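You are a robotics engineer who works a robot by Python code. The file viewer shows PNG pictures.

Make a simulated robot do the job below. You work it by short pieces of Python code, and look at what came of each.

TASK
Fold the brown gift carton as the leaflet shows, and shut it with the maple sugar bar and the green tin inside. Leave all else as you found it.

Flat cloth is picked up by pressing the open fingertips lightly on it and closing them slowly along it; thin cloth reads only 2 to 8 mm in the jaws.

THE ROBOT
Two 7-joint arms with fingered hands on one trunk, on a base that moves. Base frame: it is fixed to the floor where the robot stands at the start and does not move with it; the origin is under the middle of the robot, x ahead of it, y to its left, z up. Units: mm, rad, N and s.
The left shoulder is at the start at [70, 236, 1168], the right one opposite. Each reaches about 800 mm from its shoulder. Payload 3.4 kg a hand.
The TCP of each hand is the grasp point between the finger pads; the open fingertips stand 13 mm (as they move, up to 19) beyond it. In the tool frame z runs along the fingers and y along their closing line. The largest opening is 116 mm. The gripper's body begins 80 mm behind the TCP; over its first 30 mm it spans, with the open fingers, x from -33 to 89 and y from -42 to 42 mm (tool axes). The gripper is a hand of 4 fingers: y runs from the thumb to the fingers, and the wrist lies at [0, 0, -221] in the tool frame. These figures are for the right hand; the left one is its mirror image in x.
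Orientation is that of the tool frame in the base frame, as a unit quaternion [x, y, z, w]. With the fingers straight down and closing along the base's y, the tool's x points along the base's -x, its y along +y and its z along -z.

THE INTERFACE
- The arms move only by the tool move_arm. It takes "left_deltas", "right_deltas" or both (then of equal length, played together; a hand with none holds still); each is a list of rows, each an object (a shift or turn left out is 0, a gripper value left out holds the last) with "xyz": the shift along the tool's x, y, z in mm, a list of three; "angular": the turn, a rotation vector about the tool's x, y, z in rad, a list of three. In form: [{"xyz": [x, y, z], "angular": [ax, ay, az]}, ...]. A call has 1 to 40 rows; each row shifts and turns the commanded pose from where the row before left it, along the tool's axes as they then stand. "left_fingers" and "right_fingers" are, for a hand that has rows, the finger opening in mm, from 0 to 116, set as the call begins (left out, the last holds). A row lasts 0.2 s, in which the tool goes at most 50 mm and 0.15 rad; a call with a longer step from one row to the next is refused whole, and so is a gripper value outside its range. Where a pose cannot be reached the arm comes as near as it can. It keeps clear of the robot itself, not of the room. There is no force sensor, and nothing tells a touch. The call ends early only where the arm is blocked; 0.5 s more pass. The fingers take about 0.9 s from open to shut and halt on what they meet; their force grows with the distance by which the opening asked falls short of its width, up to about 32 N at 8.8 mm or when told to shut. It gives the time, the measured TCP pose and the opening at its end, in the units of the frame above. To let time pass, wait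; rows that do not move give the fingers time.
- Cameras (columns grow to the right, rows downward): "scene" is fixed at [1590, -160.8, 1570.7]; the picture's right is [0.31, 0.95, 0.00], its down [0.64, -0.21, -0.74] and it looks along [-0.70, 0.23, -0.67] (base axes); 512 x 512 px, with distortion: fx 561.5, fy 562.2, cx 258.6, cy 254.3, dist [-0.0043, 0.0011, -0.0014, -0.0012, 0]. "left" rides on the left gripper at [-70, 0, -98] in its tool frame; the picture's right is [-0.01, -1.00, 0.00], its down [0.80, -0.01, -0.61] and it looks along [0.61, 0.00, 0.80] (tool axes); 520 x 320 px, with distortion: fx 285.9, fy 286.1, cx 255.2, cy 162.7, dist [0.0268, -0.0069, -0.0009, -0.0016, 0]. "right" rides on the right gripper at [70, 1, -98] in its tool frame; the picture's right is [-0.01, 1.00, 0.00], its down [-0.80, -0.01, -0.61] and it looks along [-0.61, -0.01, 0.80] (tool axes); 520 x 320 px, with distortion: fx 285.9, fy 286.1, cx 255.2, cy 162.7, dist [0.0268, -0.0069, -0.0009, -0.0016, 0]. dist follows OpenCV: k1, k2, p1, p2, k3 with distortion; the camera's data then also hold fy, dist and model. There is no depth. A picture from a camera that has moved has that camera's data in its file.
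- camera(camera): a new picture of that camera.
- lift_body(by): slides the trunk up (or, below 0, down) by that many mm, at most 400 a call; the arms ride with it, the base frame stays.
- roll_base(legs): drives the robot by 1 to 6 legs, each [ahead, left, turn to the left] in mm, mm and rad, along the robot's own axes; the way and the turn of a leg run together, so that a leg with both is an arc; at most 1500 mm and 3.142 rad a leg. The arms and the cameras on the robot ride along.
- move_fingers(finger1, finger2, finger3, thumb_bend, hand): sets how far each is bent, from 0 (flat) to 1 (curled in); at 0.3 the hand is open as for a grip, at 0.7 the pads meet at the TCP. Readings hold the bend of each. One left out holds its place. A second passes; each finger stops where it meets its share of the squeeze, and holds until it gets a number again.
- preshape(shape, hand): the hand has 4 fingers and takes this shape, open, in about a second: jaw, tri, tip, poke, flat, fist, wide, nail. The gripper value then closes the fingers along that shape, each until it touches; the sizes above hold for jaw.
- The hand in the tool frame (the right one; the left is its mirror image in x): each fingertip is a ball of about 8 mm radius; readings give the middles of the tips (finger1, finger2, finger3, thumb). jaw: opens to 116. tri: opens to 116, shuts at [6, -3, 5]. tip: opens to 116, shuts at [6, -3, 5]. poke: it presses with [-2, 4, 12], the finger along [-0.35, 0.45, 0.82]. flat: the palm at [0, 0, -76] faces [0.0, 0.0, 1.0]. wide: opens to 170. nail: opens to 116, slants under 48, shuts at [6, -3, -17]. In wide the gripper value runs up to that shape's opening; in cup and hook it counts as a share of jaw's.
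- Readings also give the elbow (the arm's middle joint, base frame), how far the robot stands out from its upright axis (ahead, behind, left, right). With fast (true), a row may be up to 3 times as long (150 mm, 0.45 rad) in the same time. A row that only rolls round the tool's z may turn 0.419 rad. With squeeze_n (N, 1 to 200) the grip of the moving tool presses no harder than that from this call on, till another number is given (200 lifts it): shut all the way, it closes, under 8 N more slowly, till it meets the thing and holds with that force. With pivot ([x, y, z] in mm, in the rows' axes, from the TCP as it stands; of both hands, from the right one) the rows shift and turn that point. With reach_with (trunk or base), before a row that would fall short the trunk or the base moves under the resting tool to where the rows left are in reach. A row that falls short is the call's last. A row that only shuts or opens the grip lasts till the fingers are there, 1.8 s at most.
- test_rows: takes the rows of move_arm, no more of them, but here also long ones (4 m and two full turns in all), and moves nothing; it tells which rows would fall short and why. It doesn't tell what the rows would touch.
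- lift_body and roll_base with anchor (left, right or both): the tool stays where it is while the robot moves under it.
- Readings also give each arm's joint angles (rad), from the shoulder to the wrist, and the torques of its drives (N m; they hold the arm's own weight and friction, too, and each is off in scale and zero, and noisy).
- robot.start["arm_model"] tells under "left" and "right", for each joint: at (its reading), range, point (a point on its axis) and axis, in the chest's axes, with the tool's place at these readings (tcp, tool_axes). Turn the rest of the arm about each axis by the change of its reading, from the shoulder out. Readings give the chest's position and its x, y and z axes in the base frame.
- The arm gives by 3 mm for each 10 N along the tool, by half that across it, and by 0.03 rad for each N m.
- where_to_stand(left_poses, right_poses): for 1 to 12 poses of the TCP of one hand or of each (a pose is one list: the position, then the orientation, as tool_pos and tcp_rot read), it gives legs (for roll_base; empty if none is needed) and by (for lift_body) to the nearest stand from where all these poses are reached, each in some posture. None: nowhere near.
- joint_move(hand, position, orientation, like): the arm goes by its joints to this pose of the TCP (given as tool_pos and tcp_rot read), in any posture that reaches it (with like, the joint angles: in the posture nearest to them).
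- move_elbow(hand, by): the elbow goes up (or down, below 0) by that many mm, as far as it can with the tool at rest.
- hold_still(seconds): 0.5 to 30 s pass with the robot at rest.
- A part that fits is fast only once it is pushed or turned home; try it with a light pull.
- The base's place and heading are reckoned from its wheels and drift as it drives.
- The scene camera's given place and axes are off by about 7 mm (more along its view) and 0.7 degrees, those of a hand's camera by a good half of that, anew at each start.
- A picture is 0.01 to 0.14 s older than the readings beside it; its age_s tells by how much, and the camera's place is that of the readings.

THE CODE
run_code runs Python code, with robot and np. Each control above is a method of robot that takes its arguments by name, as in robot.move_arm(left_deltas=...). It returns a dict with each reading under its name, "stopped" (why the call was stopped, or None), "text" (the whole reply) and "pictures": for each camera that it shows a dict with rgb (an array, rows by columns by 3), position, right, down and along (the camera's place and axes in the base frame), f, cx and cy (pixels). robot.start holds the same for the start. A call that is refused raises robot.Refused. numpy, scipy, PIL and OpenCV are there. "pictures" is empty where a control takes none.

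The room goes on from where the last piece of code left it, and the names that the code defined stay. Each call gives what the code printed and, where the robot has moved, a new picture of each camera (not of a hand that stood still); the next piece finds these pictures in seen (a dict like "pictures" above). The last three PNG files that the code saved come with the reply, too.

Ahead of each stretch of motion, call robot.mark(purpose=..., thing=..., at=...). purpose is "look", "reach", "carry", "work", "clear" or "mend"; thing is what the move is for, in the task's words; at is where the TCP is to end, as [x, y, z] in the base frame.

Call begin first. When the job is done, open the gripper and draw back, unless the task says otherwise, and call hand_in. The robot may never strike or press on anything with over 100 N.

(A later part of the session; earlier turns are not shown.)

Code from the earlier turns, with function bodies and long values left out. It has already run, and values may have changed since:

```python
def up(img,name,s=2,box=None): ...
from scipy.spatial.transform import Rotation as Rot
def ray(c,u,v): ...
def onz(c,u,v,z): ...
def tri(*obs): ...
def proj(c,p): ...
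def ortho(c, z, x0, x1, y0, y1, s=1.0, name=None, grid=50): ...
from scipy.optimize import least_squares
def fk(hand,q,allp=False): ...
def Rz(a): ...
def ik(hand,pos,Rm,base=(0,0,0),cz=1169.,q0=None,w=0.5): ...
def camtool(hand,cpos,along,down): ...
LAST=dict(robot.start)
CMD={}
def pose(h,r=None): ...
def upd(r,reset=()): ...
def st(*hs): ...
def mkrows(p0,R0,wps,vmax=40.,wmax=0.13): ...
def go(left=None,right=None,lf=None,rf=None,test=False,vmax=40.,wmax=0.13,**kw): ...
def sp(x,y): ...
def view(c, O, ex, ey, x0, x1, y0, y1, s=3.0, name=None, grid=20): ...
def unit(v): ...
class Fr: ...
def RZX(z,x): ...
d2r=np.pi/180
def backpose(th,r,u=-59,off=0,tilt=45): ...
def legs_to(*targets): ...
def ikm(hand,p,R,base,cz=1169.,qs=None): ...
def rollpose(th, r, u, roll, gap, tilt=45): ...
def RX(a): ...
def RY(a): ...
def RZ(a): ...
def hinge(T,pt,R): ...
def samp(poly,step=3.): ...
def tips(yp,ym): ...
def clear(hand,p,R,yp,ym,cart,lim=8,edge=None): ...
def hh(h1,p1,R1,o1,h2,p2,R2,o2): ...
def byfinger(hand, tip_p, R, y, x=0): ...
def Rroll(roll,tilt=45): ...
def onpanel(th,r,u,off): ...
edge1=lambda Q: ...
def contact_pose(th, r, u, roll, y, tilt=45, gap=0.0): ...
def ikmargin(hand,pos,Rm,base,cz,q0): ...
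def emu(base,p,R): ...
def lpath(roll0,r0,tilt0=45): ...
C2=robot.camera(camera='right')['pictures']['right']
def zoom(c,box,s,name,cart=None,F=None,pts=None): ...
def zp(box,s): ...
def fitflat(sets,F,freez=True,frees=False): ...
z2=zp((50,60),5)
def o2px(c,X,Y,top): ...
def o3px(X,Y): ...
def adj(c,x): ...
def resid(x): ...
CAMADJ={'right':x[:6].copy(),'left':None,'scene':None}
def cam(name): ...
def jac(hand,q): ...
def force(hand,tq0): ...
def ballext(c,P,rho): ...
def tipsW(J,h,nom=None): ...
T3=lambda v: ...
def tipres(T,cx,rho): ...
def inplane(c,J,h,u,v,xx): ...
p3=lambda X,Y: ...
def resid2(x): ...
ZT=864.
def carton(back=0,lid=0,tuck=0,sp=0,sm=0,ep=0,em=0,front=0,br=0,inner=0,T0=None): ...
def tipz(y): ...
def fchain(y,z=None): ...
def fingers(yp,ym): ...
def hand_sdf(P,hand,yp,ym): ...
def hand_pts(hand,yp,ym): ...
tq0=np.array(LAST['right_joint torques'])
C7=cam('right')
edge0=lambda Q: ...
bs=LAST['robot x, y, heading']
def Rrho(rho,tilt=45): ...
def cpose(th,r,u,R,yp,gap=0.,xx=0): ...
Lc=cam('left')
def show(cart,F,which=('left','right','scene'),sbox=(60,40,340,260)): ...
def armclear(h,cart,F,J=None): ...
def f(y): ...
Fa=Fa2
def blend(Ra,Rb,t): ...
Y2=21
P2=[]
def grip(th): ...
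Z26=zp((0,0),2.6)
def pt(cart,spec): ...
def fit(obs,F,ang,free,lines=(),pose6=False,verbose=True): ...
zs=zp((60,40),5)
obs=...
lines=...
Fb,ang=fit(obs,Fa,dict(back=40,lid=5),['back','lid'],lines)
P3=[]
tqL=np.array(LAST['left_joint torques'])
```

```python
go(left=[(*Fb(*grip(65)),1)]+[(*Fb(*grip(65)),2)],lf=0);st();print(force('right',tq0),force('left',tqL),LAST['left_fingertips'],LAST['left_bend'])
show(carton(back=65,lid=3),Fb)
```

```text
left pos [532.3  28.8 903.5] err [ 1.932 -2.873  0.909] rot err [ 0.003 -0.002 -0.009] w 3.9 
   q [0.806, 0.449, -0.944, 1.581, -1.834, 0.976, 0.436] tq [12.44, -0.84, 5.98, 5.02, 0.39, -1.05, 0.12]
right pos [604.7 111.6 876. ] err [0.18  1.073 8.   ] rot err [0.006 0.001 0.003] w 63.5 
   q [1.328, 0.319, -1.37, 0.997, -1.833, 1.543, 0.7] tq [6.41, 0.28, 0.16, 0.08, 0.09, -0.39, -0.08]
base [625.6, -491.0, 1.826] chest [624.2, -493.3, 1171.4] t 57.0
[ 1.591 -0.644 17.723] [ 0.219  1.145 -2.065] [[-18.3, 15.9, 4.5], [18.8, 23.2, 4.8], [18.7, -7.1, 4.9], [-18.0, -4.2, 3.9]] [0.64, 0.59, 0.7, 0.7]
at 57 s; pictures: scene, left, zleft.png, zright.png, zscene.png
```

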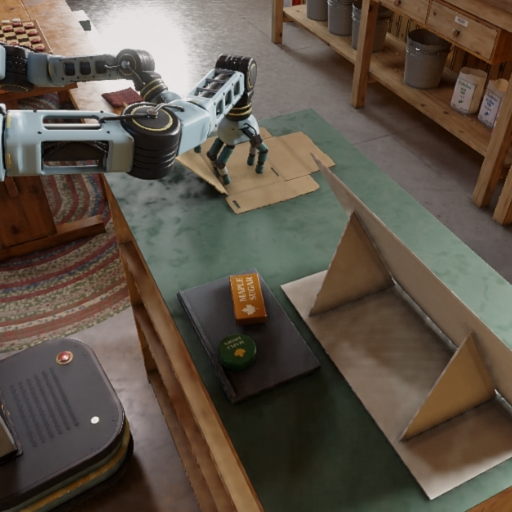

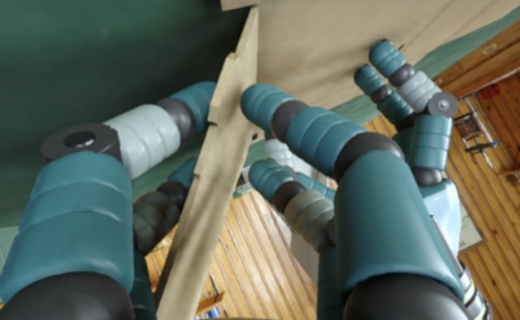

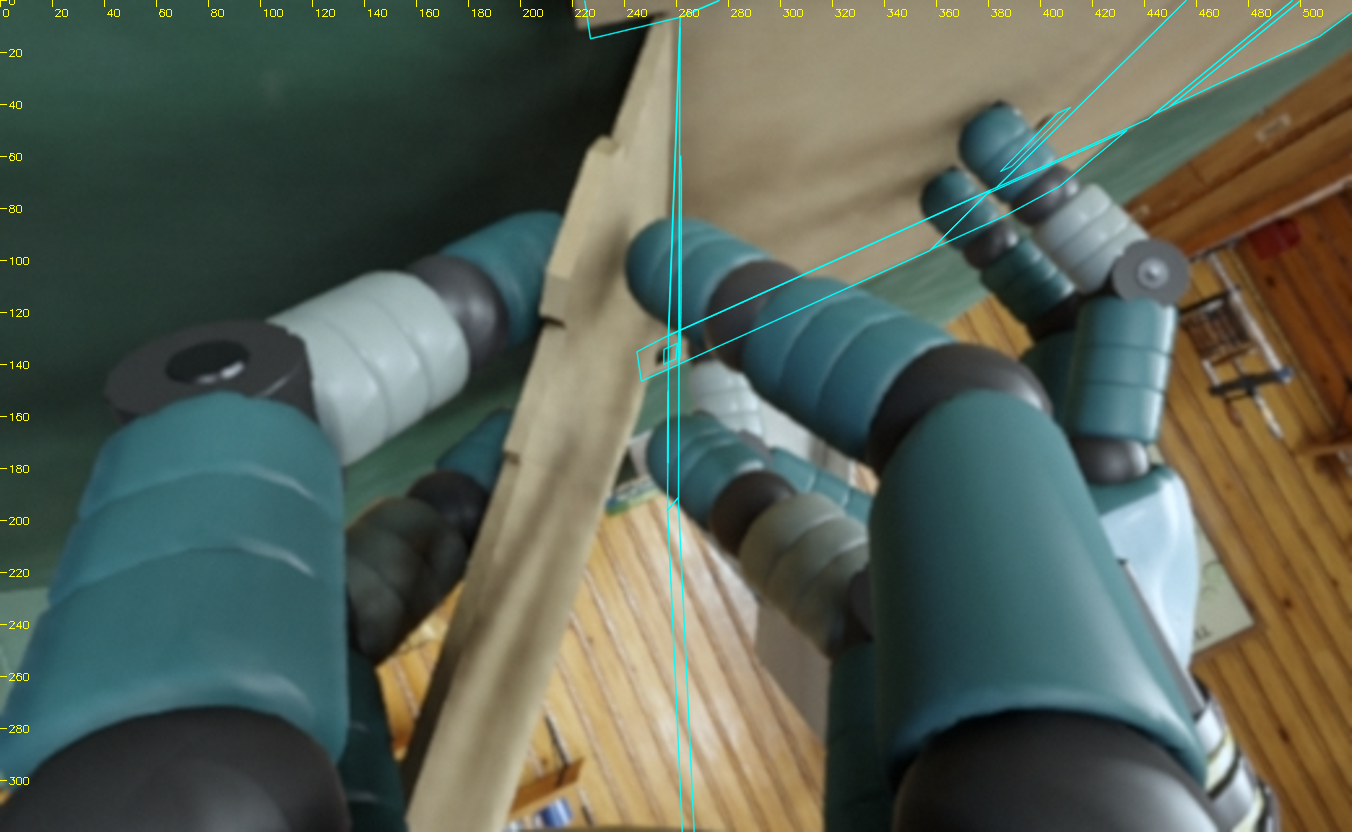

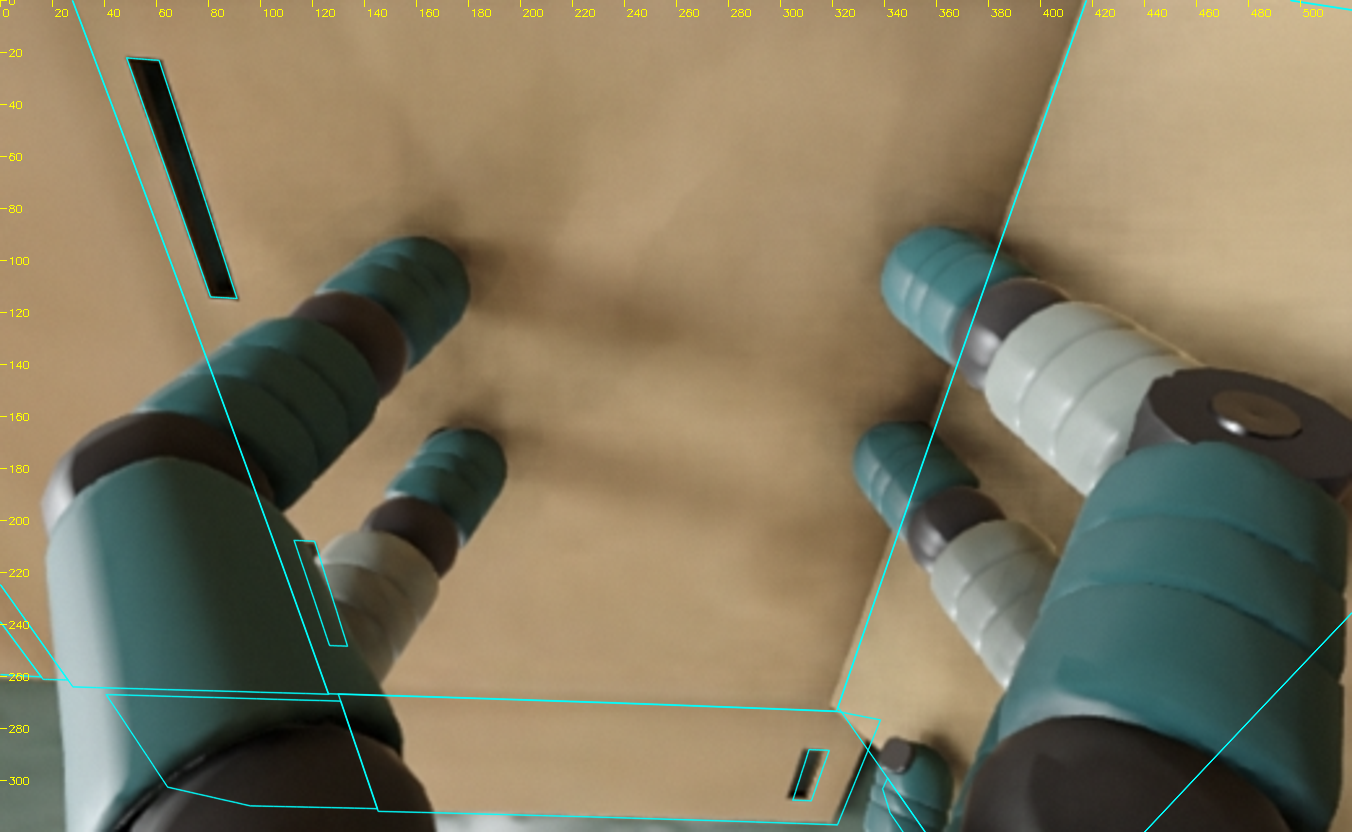

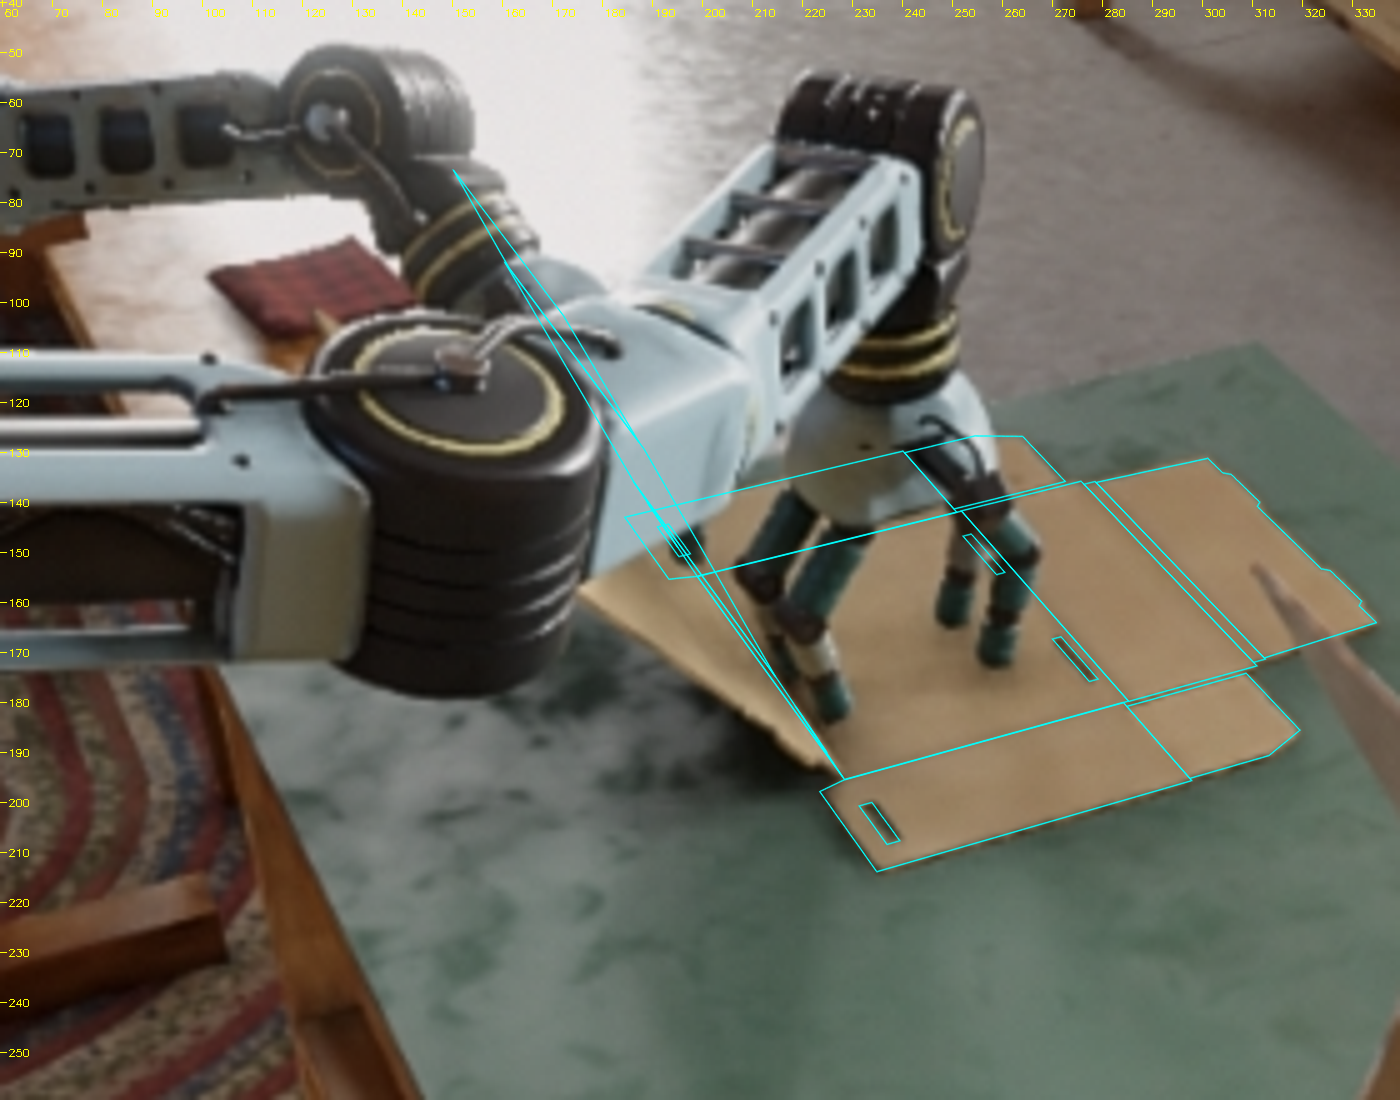

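```python
r=upd(robot.move_fingers(finger1=0.69,finger2=0.69,hand='left'));print(r['text']);print(force('left',tqL))
show(carton(back=65,lid=3),Fb,('left','scene'))
```

```text
t: 58.0
left_tool_pos: [532.4, 28.5, 903.7]
left_tcp_rot: [0.905, -0.028, 0.361, -0.224]
left_width: 0.3
left_shape: fingers
left_bend: [0.66, 0.62, 0.76, 0.7]
left_fingertips: [[-18.6, 12.8, 7.3], [19.1, 18.7, 7.7], [18.9, 2.8, -2.1], [-18.3, -1.3, 2.7]]
left_joint angles: [0.806, 0.449, -0.944, 1.581, -1.834, 0.977, 0.436]
left_joint torques: [12.63, -0.69, 5.97, 4.59, 0.26, -1.06, 0.16]
left_elbow: [234.5, -320.4, 1006.9]
right_tool_pos: [604.7, 111.5, 876.0]
right_tcp_rot: [0.994, 0.107, 0.0, -0.003]
right_width: 63.5
right_shape: wide
right_bend: [0.48, 0.48, 0.48, 0.48]
right_fingertips: [[19.6, 40.8, 4.3], [-19.2, 39.8, 4.1], [-18.7, -39.9, 4.5], [19.1, -40.0, 4.4]]
right_joint angles: [1.328, 0.319, -1.37, 0.995, -1.833, 1.543, 0.7]
right_joint torques: [6.51, 0.08, 0.26, 0.19, 0.1, -0.28, -0.1]
right_elbow: [827.0, -97.7, 1113.2]
trunk travel left (down, up): [-678.0, 262.0]
robot x, y, heading: [625.6, -491.0, 1.826]
stands out: [659.0, 263.0, 410.0, 366.0]
chest position: [624.2, -493.4, 1171.4]
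chest axes: [[-0.252, 0.9677, -0.0002], [-0.9677, -0.252, -0.0006], [-0.0007, 0.0001, 1.0]]
[ 0.434  0.438 -1.651]
at 58 s; pictures: scene, left, zleft.png, zscene.png
```

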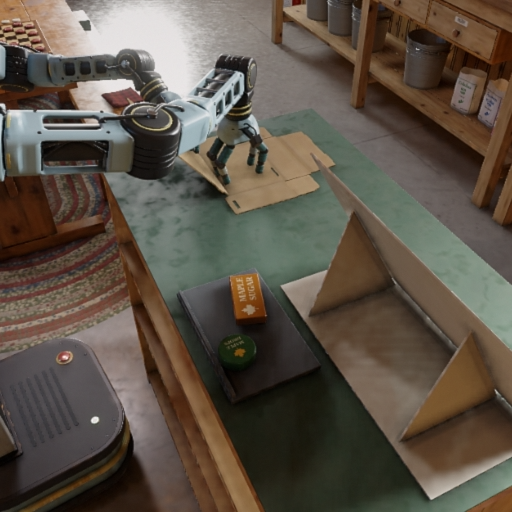

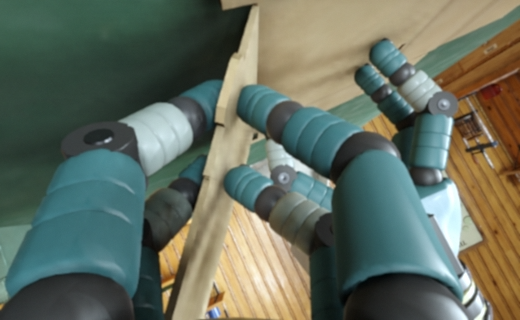

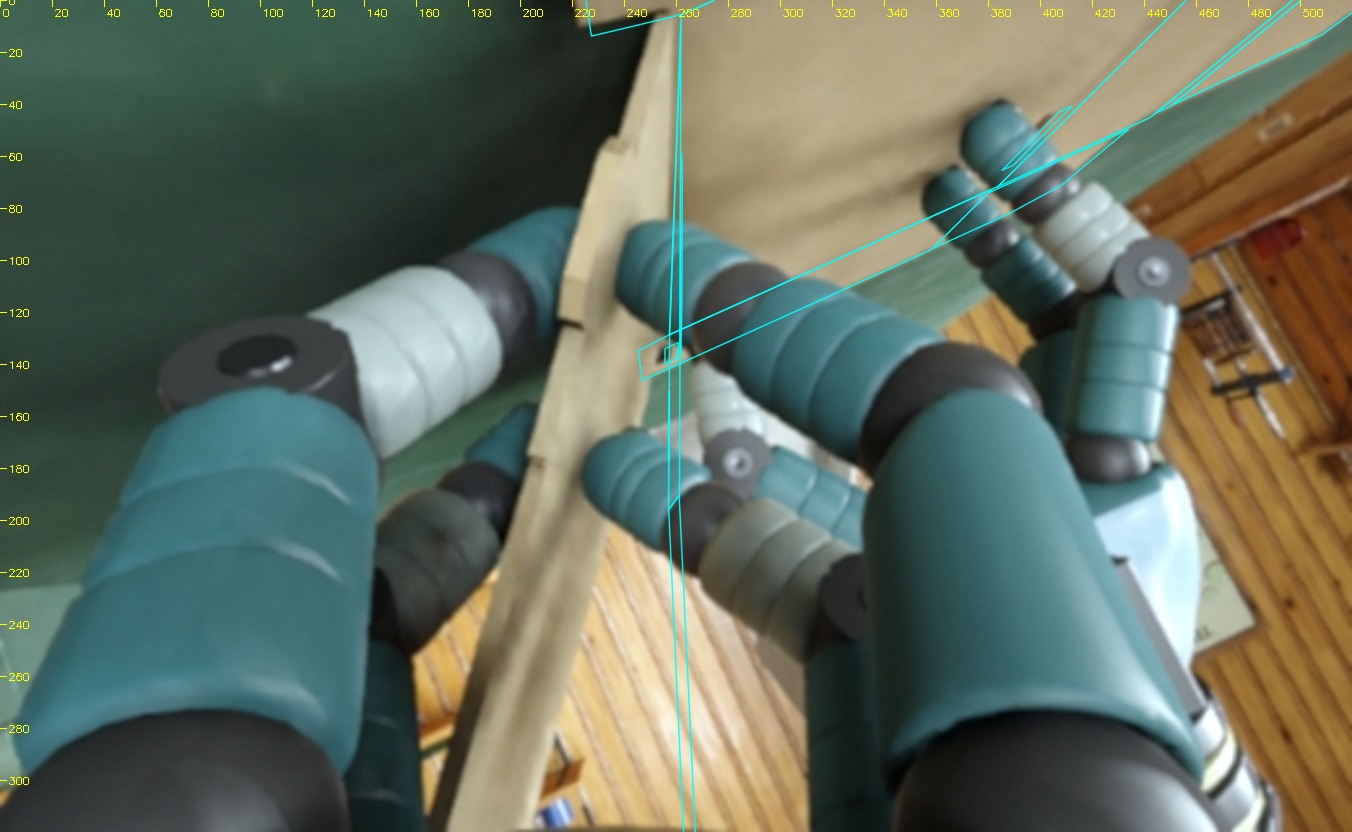

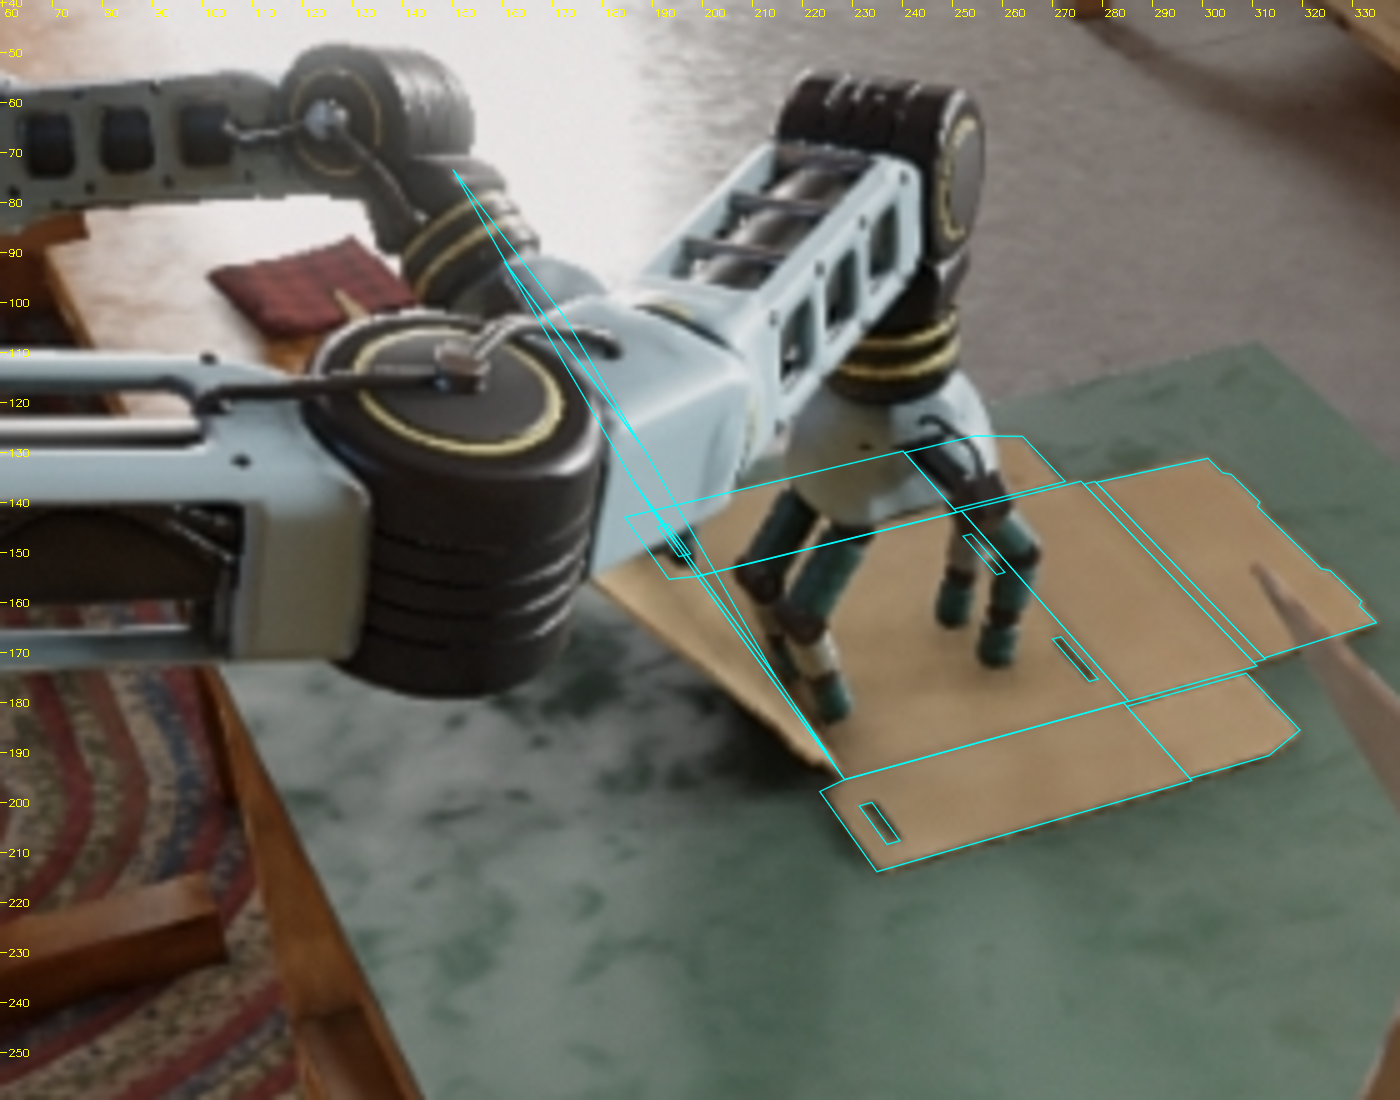

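```python
obs=[(Kleft,('back',0),Z26(668,12)),(Kleft,('back',3),Z26(545,460)),(Kleft,('tab-1',5),Z26(585,322)),(Kleft,('tab-1',0),Z26(630,140)),(Kleft,('slotp',0,2),Z26(665,355)),
(Kscene,('sidep',2),zs(878,873)),(Kscene,('slotp',0,2),zs(880,823)),(Kscene,('inner',11),zs(1207,458)),(Kscene,('inner',2),zs(1378,622))]
Kright=cam('right');obs+=[(Kright,('fslot1',1,2),Z26(144,59)),(Kright,('fslot1',0,3),Z26(223,297)),(Kright,('slotm',1,2),Z26(795,797))]
lines=[(Kscene,('lid',1,2),zs(598,580)),(Kscene,('lid',1,2),zs(700,668)),(Kleft,('lid',0,3),Z26(470,760))]
Fc,ang=fit(obs,Fb,dict(back=50,lid=3),['back','lid'],lines)
e1=[onz(adj(C2,CAMADJ['right']),*z2(*a),862) for a in[(1210,862),(1368,5)]];print('end edge',e1)
e2=[onz(C7,*p3(*a),862) for a in[(600,946),(1000,944)]];print(e2)
print([onz(Kscene,*a,862) for a in[(97,158),(312,109),(240,455)]])
print('right edge',[onz(Lc,*p3(*a),862) for a in[(10,98),(680,58)]])
```

```text
O [584.615  58.506 864.   ] deg 6.77 {'back': 47.9, 'lid': 5.3}  res [ 9.1 -0.4 -2.   1.7 -0.5  4.9  5.5  5.1  1.4 -0.7 -1.3 -0.7 -1.  -0.4  0.9  0.2 -0.2  0.4  0.4  0.2 -0.2  0.2 -0.6  2.1  0.9  0.7  0.5]
end edge [array([365.953, 375.991, 862.   ]), array([404.472,  93.363, 862.   ])]
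[array([420.507,  94.527, 862.   ]), array([442.663, -14.161, 862.   ])]
[array([ 441.448, -176.476,  862.   ]), array([374.948, 376.748, 862.   ]), array([1231.526,  -71.38 ,  862.   ])]
right edge [array([ 490.234, -174.351,  862.   ]), array([ 547.021, -167.564,  862.   ])]
at 58 s; pictures: none, as the robot has not moved
```

```python
Fc=Fr([585.5,58.3,ZT],7.3*d2r);TH0=48.
F2=Fr([517,-91.5,ZT],7*d2r)
pg,Rg=CMD['left'];HP=np.array([0,0,-0.9])
pw=RX(TH0)@(Fc.inv(pg)-HP);Rw=RX(TH0)@Fc.R.T@Rg      # hand in the wall's own frame
def held(F,th,dz=0,roll=0):
    p=RX(-th)@pw+HP;R=RX(-th)@Rw
    if roll:
        c=np.array([-86,0,-1.8]);p=RY(-roll)@(p-c)+c;R=RY(-roll)@R
    return F(p+[0,0,dz],R)
def lerpF(A,B,t): return Fr(A.O+(B.O-A.O)*t,A.a+(B.a-A.a)*t)
def Rlift(t,s=1): return RZX([-s*np.cos(t*d2r),0,-np.sin(t*d2r)],[0,-s,0])
pc=Fc.inv(CMD['right'][0]);Rc=Fc.R.T@CMD['right'][1]
RH=Rlift(45);hov=np.array([178,38,58.])
rw=[(*Fc(pc+[3,12,28],Rc),1),(*Fc([190,50,75],blend(Rc,RH,0.45)),6),(*F2(hov,RH),8)]
lw=[(*held(Fc,TH0),5),(*held(lerpF(Fc,F2,.1),60,1),2),(*held(lerpF(Fc,F2,.95),86,2),6),(*held(F2,90),2)]
for th in(90,110): p,R=held(Fr([0,0,0],0),th);print(p,clear('left',p,R,17,3,carton(back=th),10),ikm('left',*held(F2,th),bs))
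print(clear('right',hov,RH,30,30,carton(back=110),30))
go(left=lw+[(*held(F2,110),3)],right=rw,test=True)
```

```text
[-58.068  12.003  41.432] ['f+a/back 1.3', 'f+b/back -6.4', 'f-a/back 1.9', 'f-b/back 9.9', 'f+a/tab-1 6.8', 'f+b/lid -4.8', 'body/lid 6.2'] (array([ 0.893,  0.69 , -0.994,  1.595, -1.289,  1.414,  0.698]), np.float64(0.0010377817979515592), np.float64(0.5928827658658691))
[-58.068  25.758  34.774] ['f+a/back 1.0', 'f+b/back -6.7', 'f-a/back 2.2', 'f+a/tab-1 6.5', 'f+b/lid -5.0', 'body/lid 6.2'] (array([ 0.968,  0.466, -1.002,  1.17 , -1.195,  1.685,  0.756]), np.float64(0.0019925213141788302), np.float64(0.32234378322427903))
['f-a/table 26.8', 'f-b/table 26.8']
18 rows: every row is in reach
left fingertips at the last pose, as now bent (base frame): [[452.0, -97.0, 893.0], [477.0, -82.0, 918.0], [470.0, -67.0, 913.0], [448.0, -83.0, 886.0]]
right fingertips at the last pose, as now bent (base frame): [[661.0, -54.0, 947.0], [656.0, -16.0, 947.0], [712.0, -9.0, 891.0], [716.0, -47.0, 890.0]]
at 58 s; pictures: scene
```

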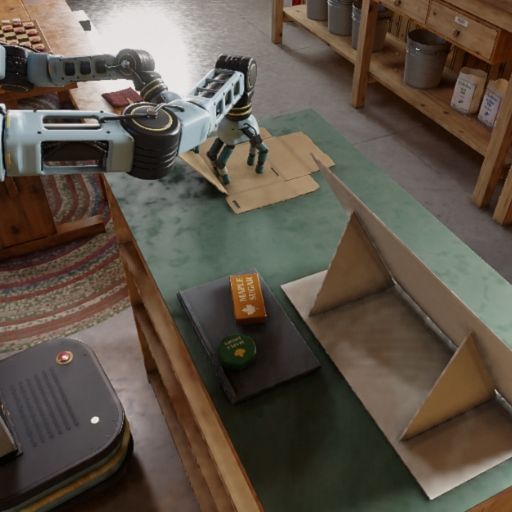

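```python
robot.mark(purpose='work',thing='carton back wall',at=[float(x) for x in held(F2,90)[0]])
go(left=lw,right=rw);st();print(LAST['left_fingertips'],LAST['left_bend'])
show(carton(back=90,lid=4),F2,sbox=(40,30,320,260))
```

```text
left pos [460.1 -86.5 907.8] err [2.198 0.163 2.368] rot err [ 0.005 -0.006 -0.001] w 0.3 
   q [0.805, 0.641, -0.867, 1.597, -1.37, 1.482, 0.709] tq [9.19, 2.53, 3.3, 3.52, 0.15, 0.47, 0.3]
right pos [690.  -33.1 922.8] err [ 0.958 -1.009  0.8  ] rot err [-0.003  0.006  0.005] w 69.1 
   q [0.796, 1.302, -1.004, 1.993, -1.161, 0.976, 2.108] tq [8.34, 5.39, 5.47, 1.66, 0.33, -0.39, -0.01]
base [625.6, -490.9, 1.826] chest [625.6, -490.4, 1171.6] t 61.7
[[-18.8, 11.8, 5.7], [19.5, 18.5, 6.4], [19.1, 3.4, -1.2], [-18.0, -3.6, 3.9]] [0.66, 0.62, 0.76, 0.7]
at 62 s; pictures: scene, right, left, zleft.png, zright.png, zscene.png
```

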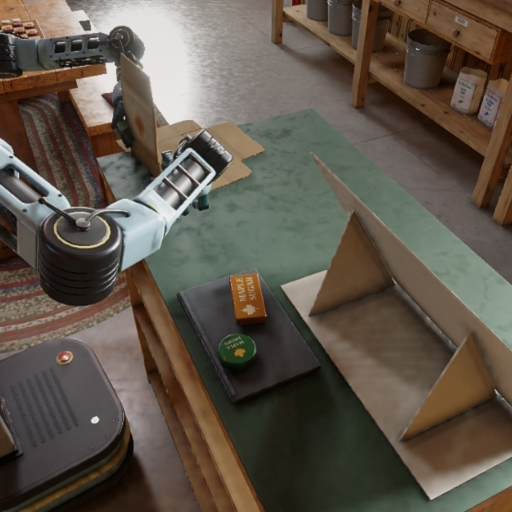

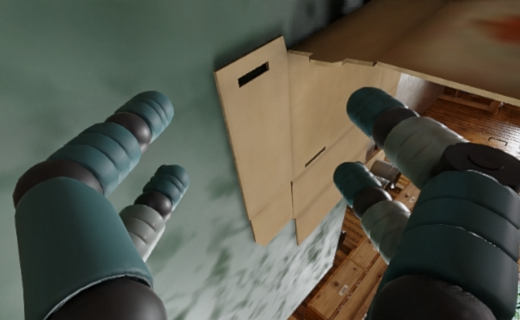

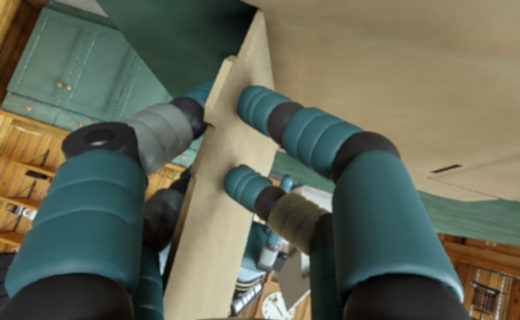

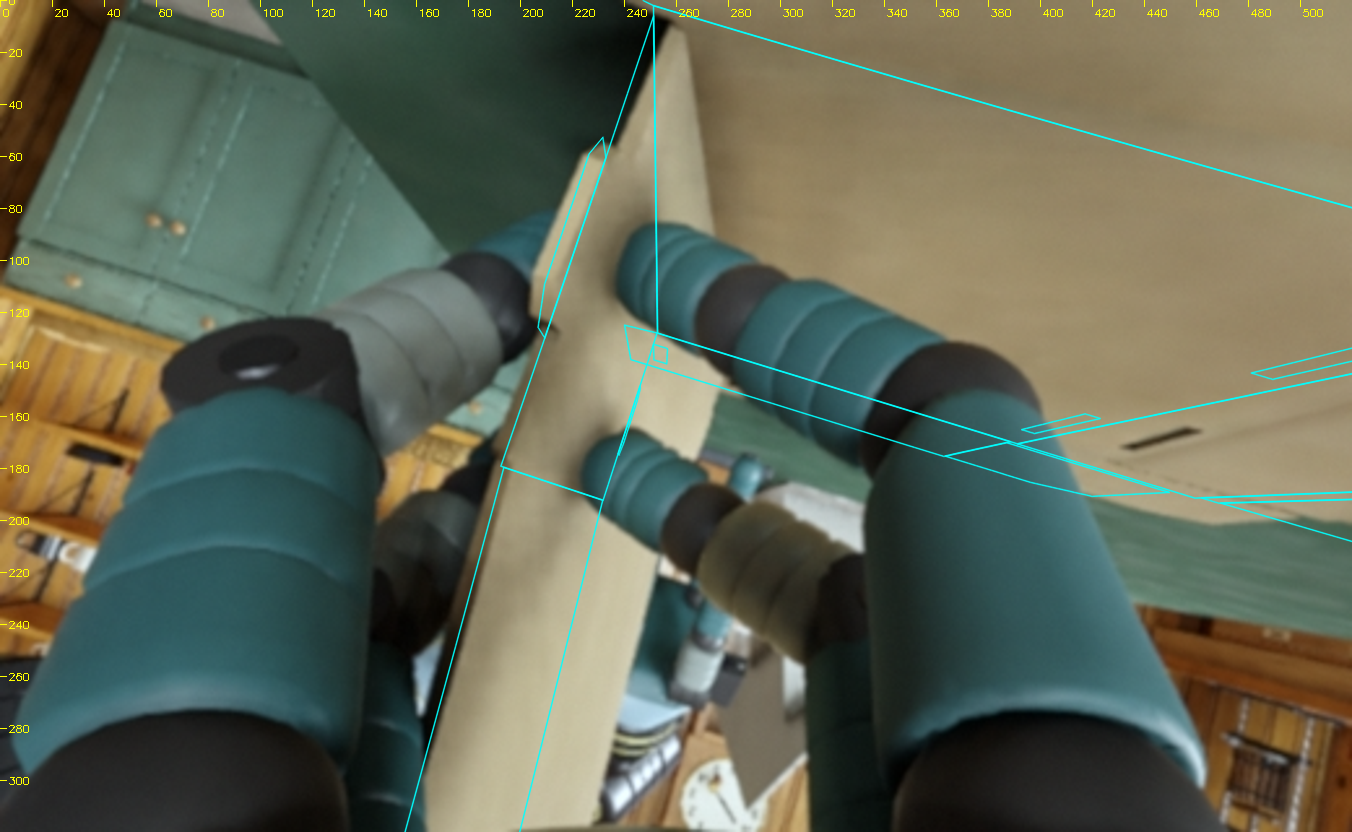

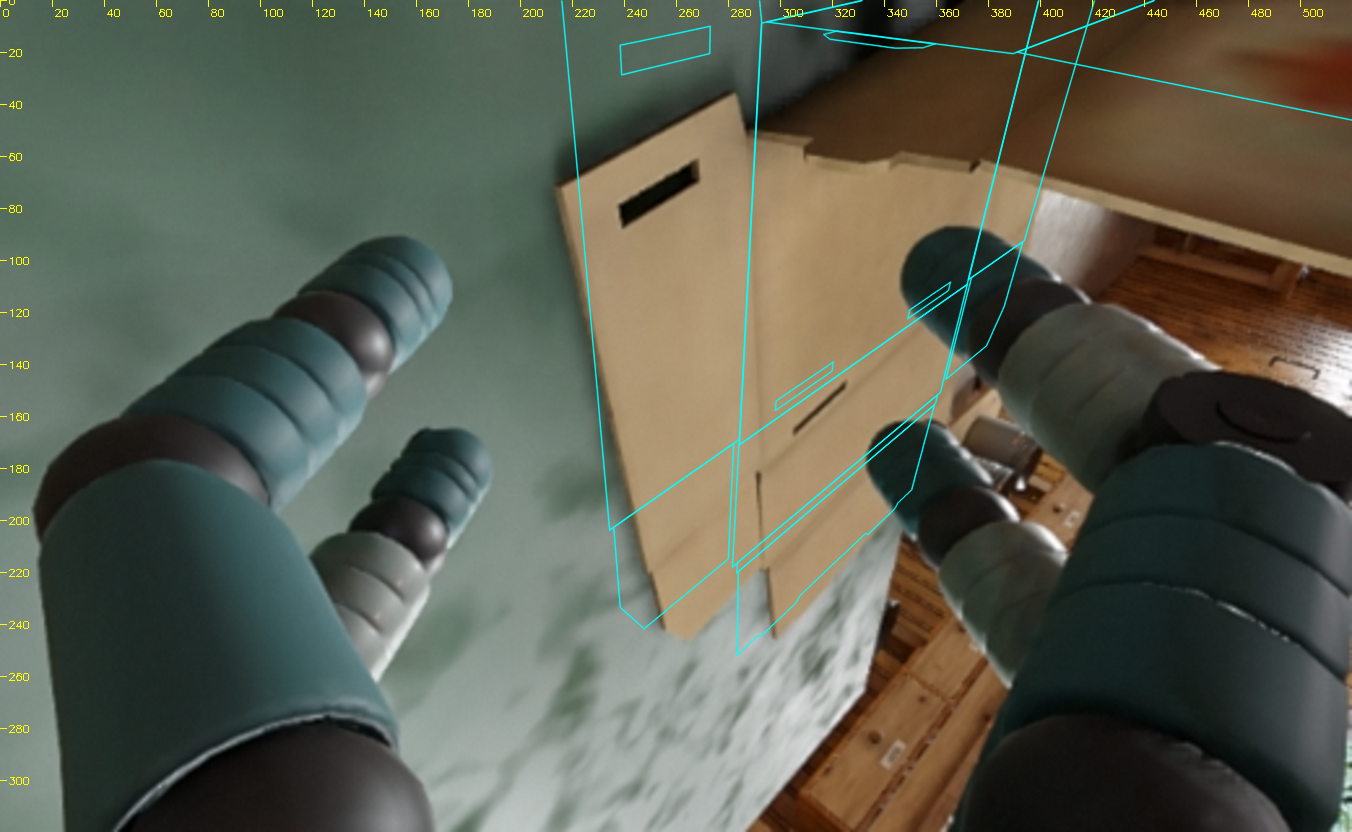

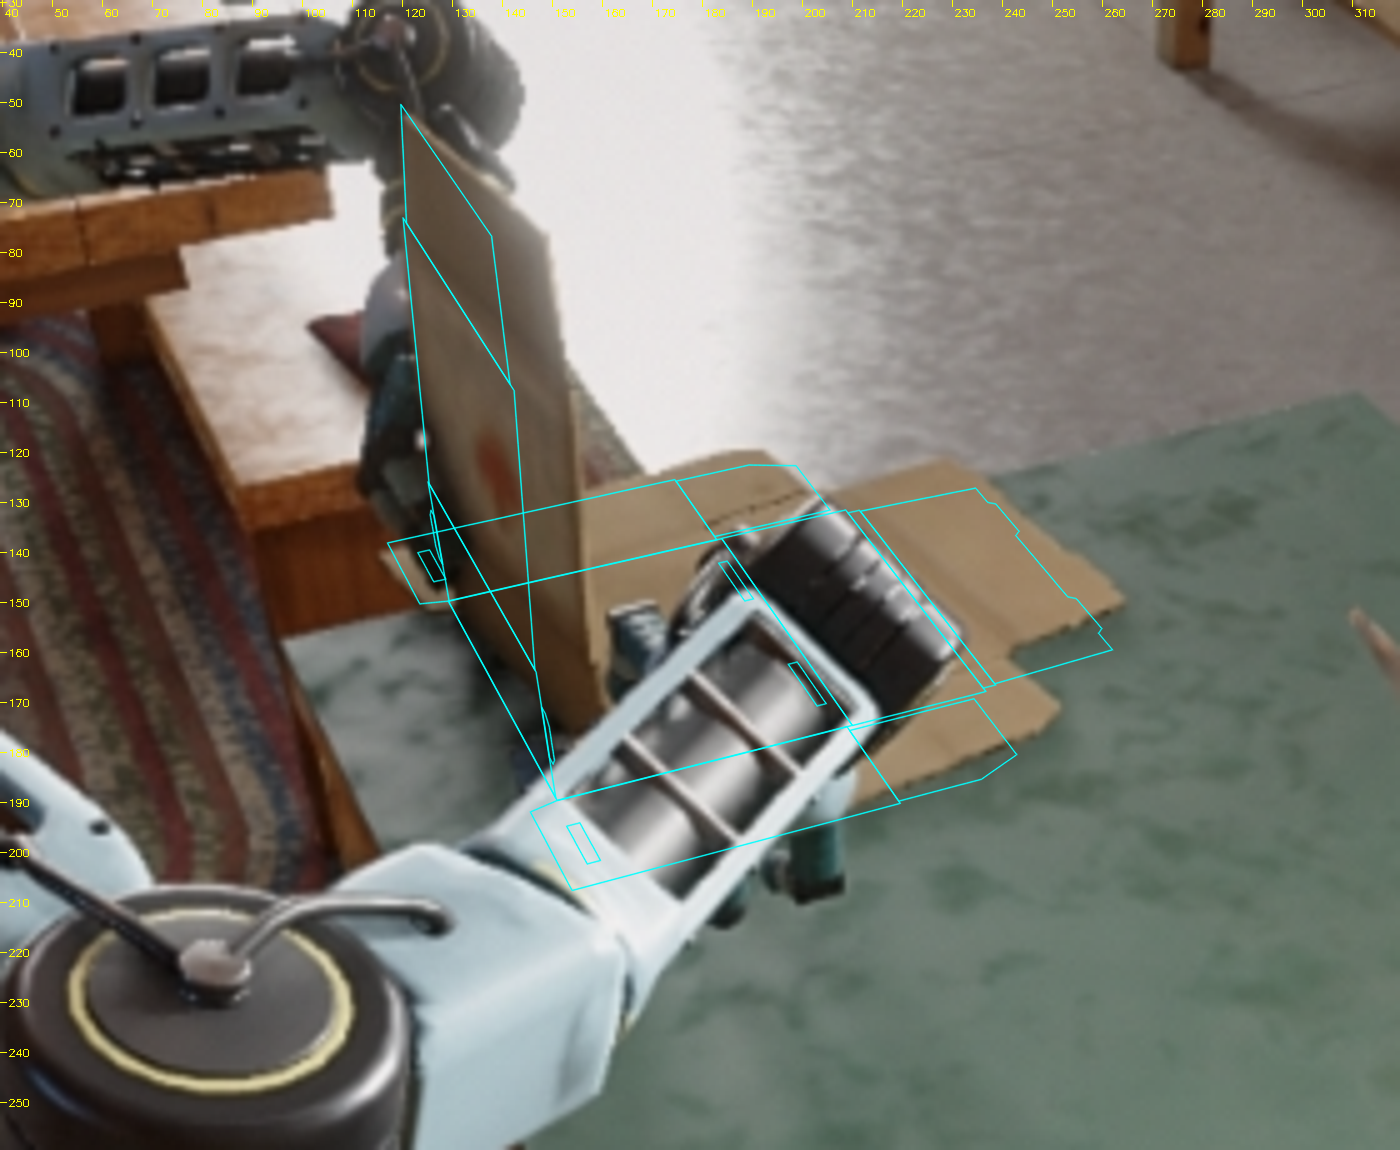

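```python
zs=zp((40,30),5)
obs=[(Kright,('sidep',2),Z26(563,187)),(Kright,('sidep',1),Z26(736,94)),(Kright,('slotp',0,3),Z26(697,170)),(Kright,('slotp',1,2),Z26(621,216)),(Kright,('fslot1',1,2),Z26(795,434)),(Kright,('fslot1',0,3),Z26(846,383)),(Kright,('front',2),Z26(768,567)),(Kright,('inner',2),Z26(776,638)),(Kright,('back',2),Z26(975,172)),(Kright,('back',1),Z26(750,137)),
(Kscene,('tuck',3),zs(403,115)),(Kscene,('tuck',2),zs(548,238)),(Kscene,('lid',2),zs(577,392)),(Kscene,('inner',11),zs(948,457)),(Kscene,('inner',2),zs(1128,603)),
(Kleft,('fslot1',1,2),Z26(1125,447)),(Kleft,('fslot1',0,3),Z26(1199,430)),(Kleft,('back',0),Z26(682,26))]
lines=[(Kright,('lid',1,2),Z26(1340,268))]
F3,ang,T3_=fit(obs,F2,dict(back=85,lid=4),['back','lid','tuck'],lines,pose6=True)
F3,ang=fit(obs,F2,dict(back=85,lid=4),['back','lid','tuck'],lines)
print([F3.inv(t) for t in tipsW(LAST,'left')])
show(carton(**ang),F3,('left','right'))
```

```text
O [518.017 -76.061 864.   ] deg 15.22 {'back': 86.7, 'lid': 7.2, 'tuck': 1.1} [ 0.281 -0.217 -1.848] res [ 0.1 -0.3 -0.1  0.   0.8  0.1 -0.2  0.1 -0.5  0.3  0.   1.5 -0.4  2.3  1.3  1.  -1.1 -0.4  0.2 -0.5  0.4 -1.  -0.8 -1.5 -1.3 -1.7  0.6  0.  -0.4
 -0.7  1.6 -0.9 -0.3 -2.3 -0.7  0.2 -0.5]
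O [518.572 -76.065 864.   ] deg 15.12 {'back': 86.1, 'lid': 7.5, 'tuck': 0.7}  res [ 0.7 -0.1  1.2  0.2  1.8  0.4  0.6  0.4 -0.1  0.9  0.5  2.1 -0.5  2.8  0.9  1.5  0.9 -0.3  1.4 -0.3  0.4 -1.7 -0.9 -2.  -1.3 -2.1  0.7 -0.1 -0.3
 -0.5  0.5  0.3 -1.7 -0.6 -2.3  6.6 -0.5]
[array([-70.563,  -9.674,  30.581]), array([-43.188, -12.261,  58.079]), array([-46.57 ,   4.299,  58.575]), array([-69.122,   5.549,  27.895])]
at 62 s; pictures: zleft.png, zright.png
```

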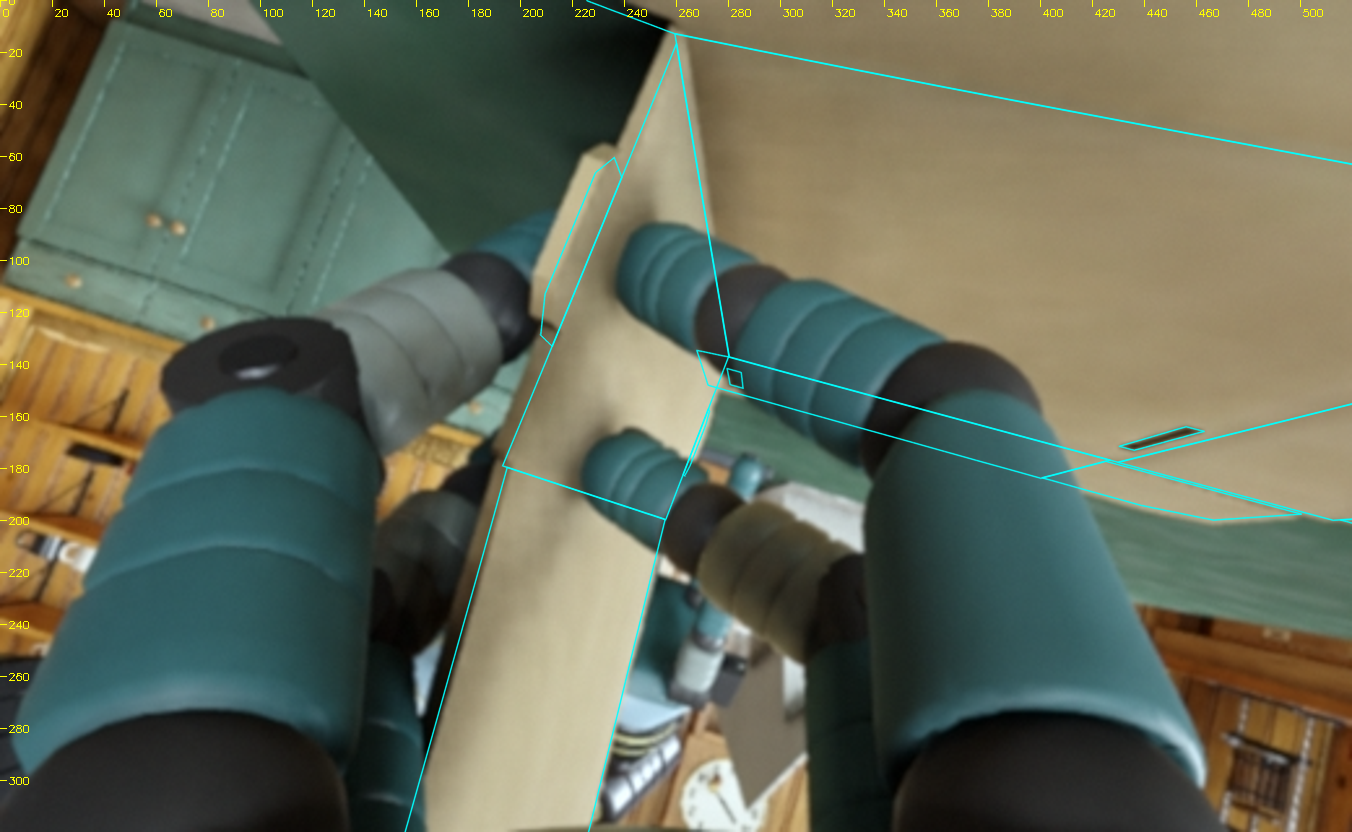

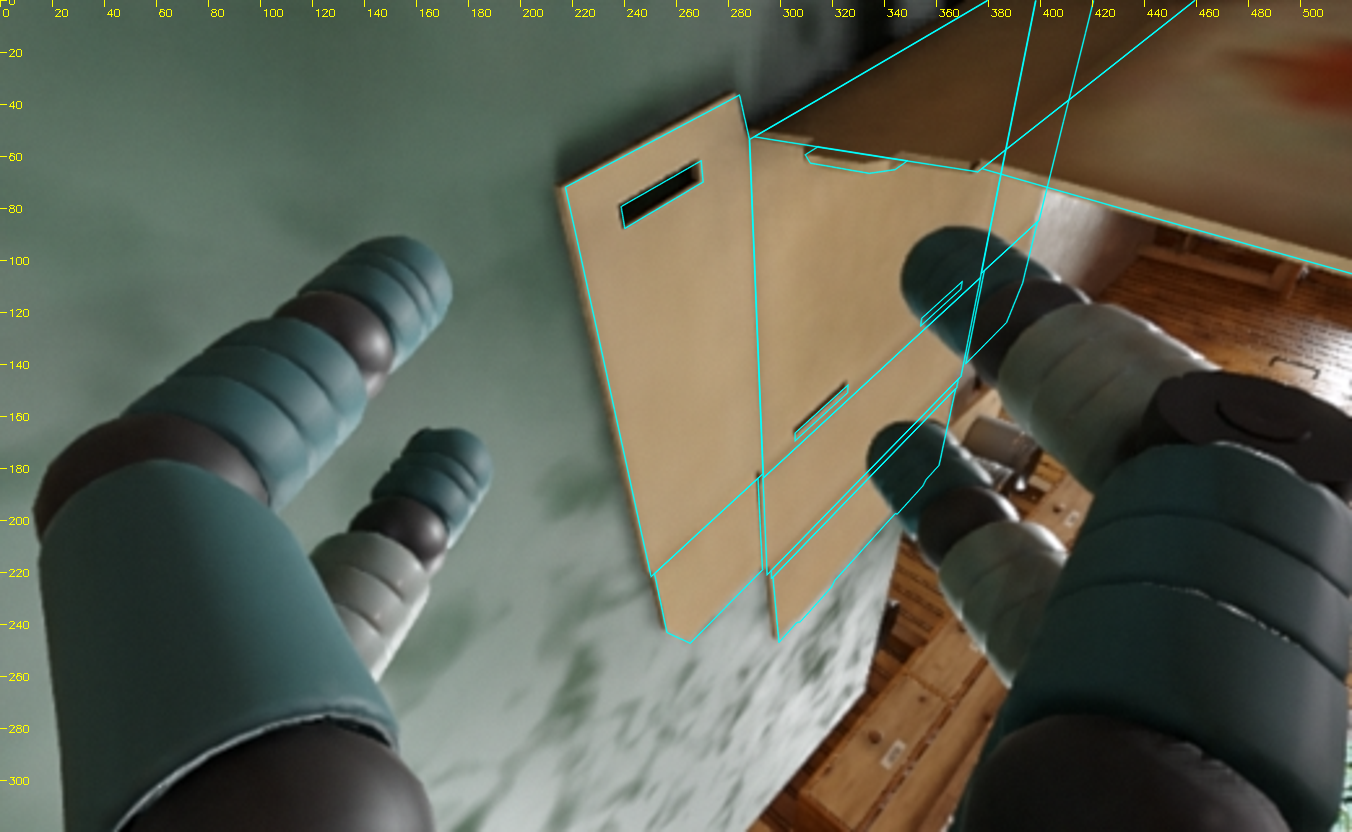

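```python
F3=Fr([518.3,-76.1,ZT],15.15*d2r);TH0=86.4
pg,Rg=CMD['left']
pw=RX(TH0)@(F3.inv(pg)-HP);Rw=RX(TH0)@F3.R.T@Rg
E0=np.array([437,-180,862.2]);Ed=unit([-0.12,1,0])
def tilted(pR,deg):
    M=Rot.from_rotvec(-deg*d2r*Ed).as_matrix();return M@(pR[0]-E0)+E0,M@pR[1]
def Ttilt(F,deg):
    p,R=tilted((F.O,F.R),deg);T=np.eye(4);T[:3,:3]=F.R.T@R;T[:3,3]=F.inv(p);return T
I0=Fr([0,0,0],0)
p,R=held(I0,112);print(clear('left',p,R,(12,18),(3,-3),carton(back=112,lid=7),10))
print(carton(back=90,T0=Ttilt(F3,10))['sidep'])
def sidepose(ph_,r,v,y,s=1,t=45,gap=0.,hand='right'):
    # lower finger pair's tips at radius r behind the side wall at angle ph_
    R=Rlift(t,s);a=ph_*d2r;rh=np.array([s*np.cos(a),0,np.sin(a)]);no=np.array([s*np.sin(a),0,-np.cos(a)])
    if R[2,1]<0: yy=y
    else: yy=-y
    c=carton(sp=ph_,sm=ph_);P=samp(c['sidep' if s>0 else 'sidem']);ks=('f-a','f-b') if yy<0 else('f+a','f+b')
    for off in np.arange(30,0,-0.25):
        p=byfinger(hand,np.array([s*85.8,v,0])+r*rh+off*no,R,yy);d=hand_sdf((P-p)@R,hand,y,y)
        if min(d[k].min() for k in ks)<1.8+gap: break
    return p,R,off
YR=30
for ph_,r in[(22,50),(30,48),(45,44),(60,40),(75,37),(85,35),(90,35)]:
    p,R,off=sidepose(ph_,r,44,YR);print(ph_,off,p,clear('right',p,R,YR,YR,carton(back=90,lid=7,sp=ph_),10))
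pu=byfinger('right',[131,44,10],RH,-YR);print(pu,clear('right',pu,RH,YR,YR,carton(back=90,lid=7,T0=Ttilt(F3,10)),15))
go(left=[held(F3,112),held(F3,90),tilted(held(F3,90),10)],test=True)
```

```text
['f-a/floor 9.6', 'f+a/back -0.7', 'f+b/back -0.8', 'f-a/back -1.2', 'f-b/back -1.1', 'f+a/tab-1 1.6', 'f-a/tab-1 6.3', 'f+b/lid -0.5', 'f-b/lid 5.2', 'f-a/sidem 7.4', 'f-a/table 8.9', 'cam/table 7.9']
[[ 82.815   0.436  30.882]
 [ 85.94  -12.153  31.748]
 [144.062 -12.025  41.886]
 [144.374 131.529  38.283]
 [ 83.099 131.394  27.595]]
22 10.5 [118.415  44.     33.744] ['f-a/sidep 1.8', 'f-b/sidep 1.8', 'f-a/table 2.5', 'f-b/table 2.5']
30 9.5 [114.442  44.     40.521] ['f-a/sidep 1.6', 'f-b/sidep 1.6', 'f-a/table 9.3', 'f-b/table 9.3']
45 9.75 [106.129  44.     48.967] ['f-a/sidep 1.8', 'f-b/sidep 1.9']
60 9.75 [96.566 44.    54.515] ['f+a/lid 8.8', 'f-a/sidep 1.9', 'f-b/sidep 1.8']
75 9.75 [87.116 44.    57.965] ['f+a/lid 5.9', 'f-a/sidep 1.8', 'f-b/sidep 1.8']
85 9.5 [80.637 44.    58.788] ['f+a/lid 5.6', 'f-a/sidep 1.6', 'f-b/sidep 1.6']
90 9.5 [77.622 44.    59.749] ['f+a/lid 5.3', 'f-a/sidep 1.6', 'f-b/sidep 1.6']
[113.322  44.     34.749] ['f+a/floor 14.9', 'f+a/sidep 12.9', 'f+b/sidep 13.8', 'f-a/sidep 14.4', 'f-b/sidep 13.5', 'f-a/table 3.5', 'f-b/table 3.5']
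9 rows: every row is in reach
left fingertips at the last pose, as now bent (base frame): [[446.0, -105.0, 897.0], [468.0, -99.0, 928.0], [461.0, -84.0, 927.0], [444.0, -90.0, 893.0]]
at 62 s; pictures: scene
```

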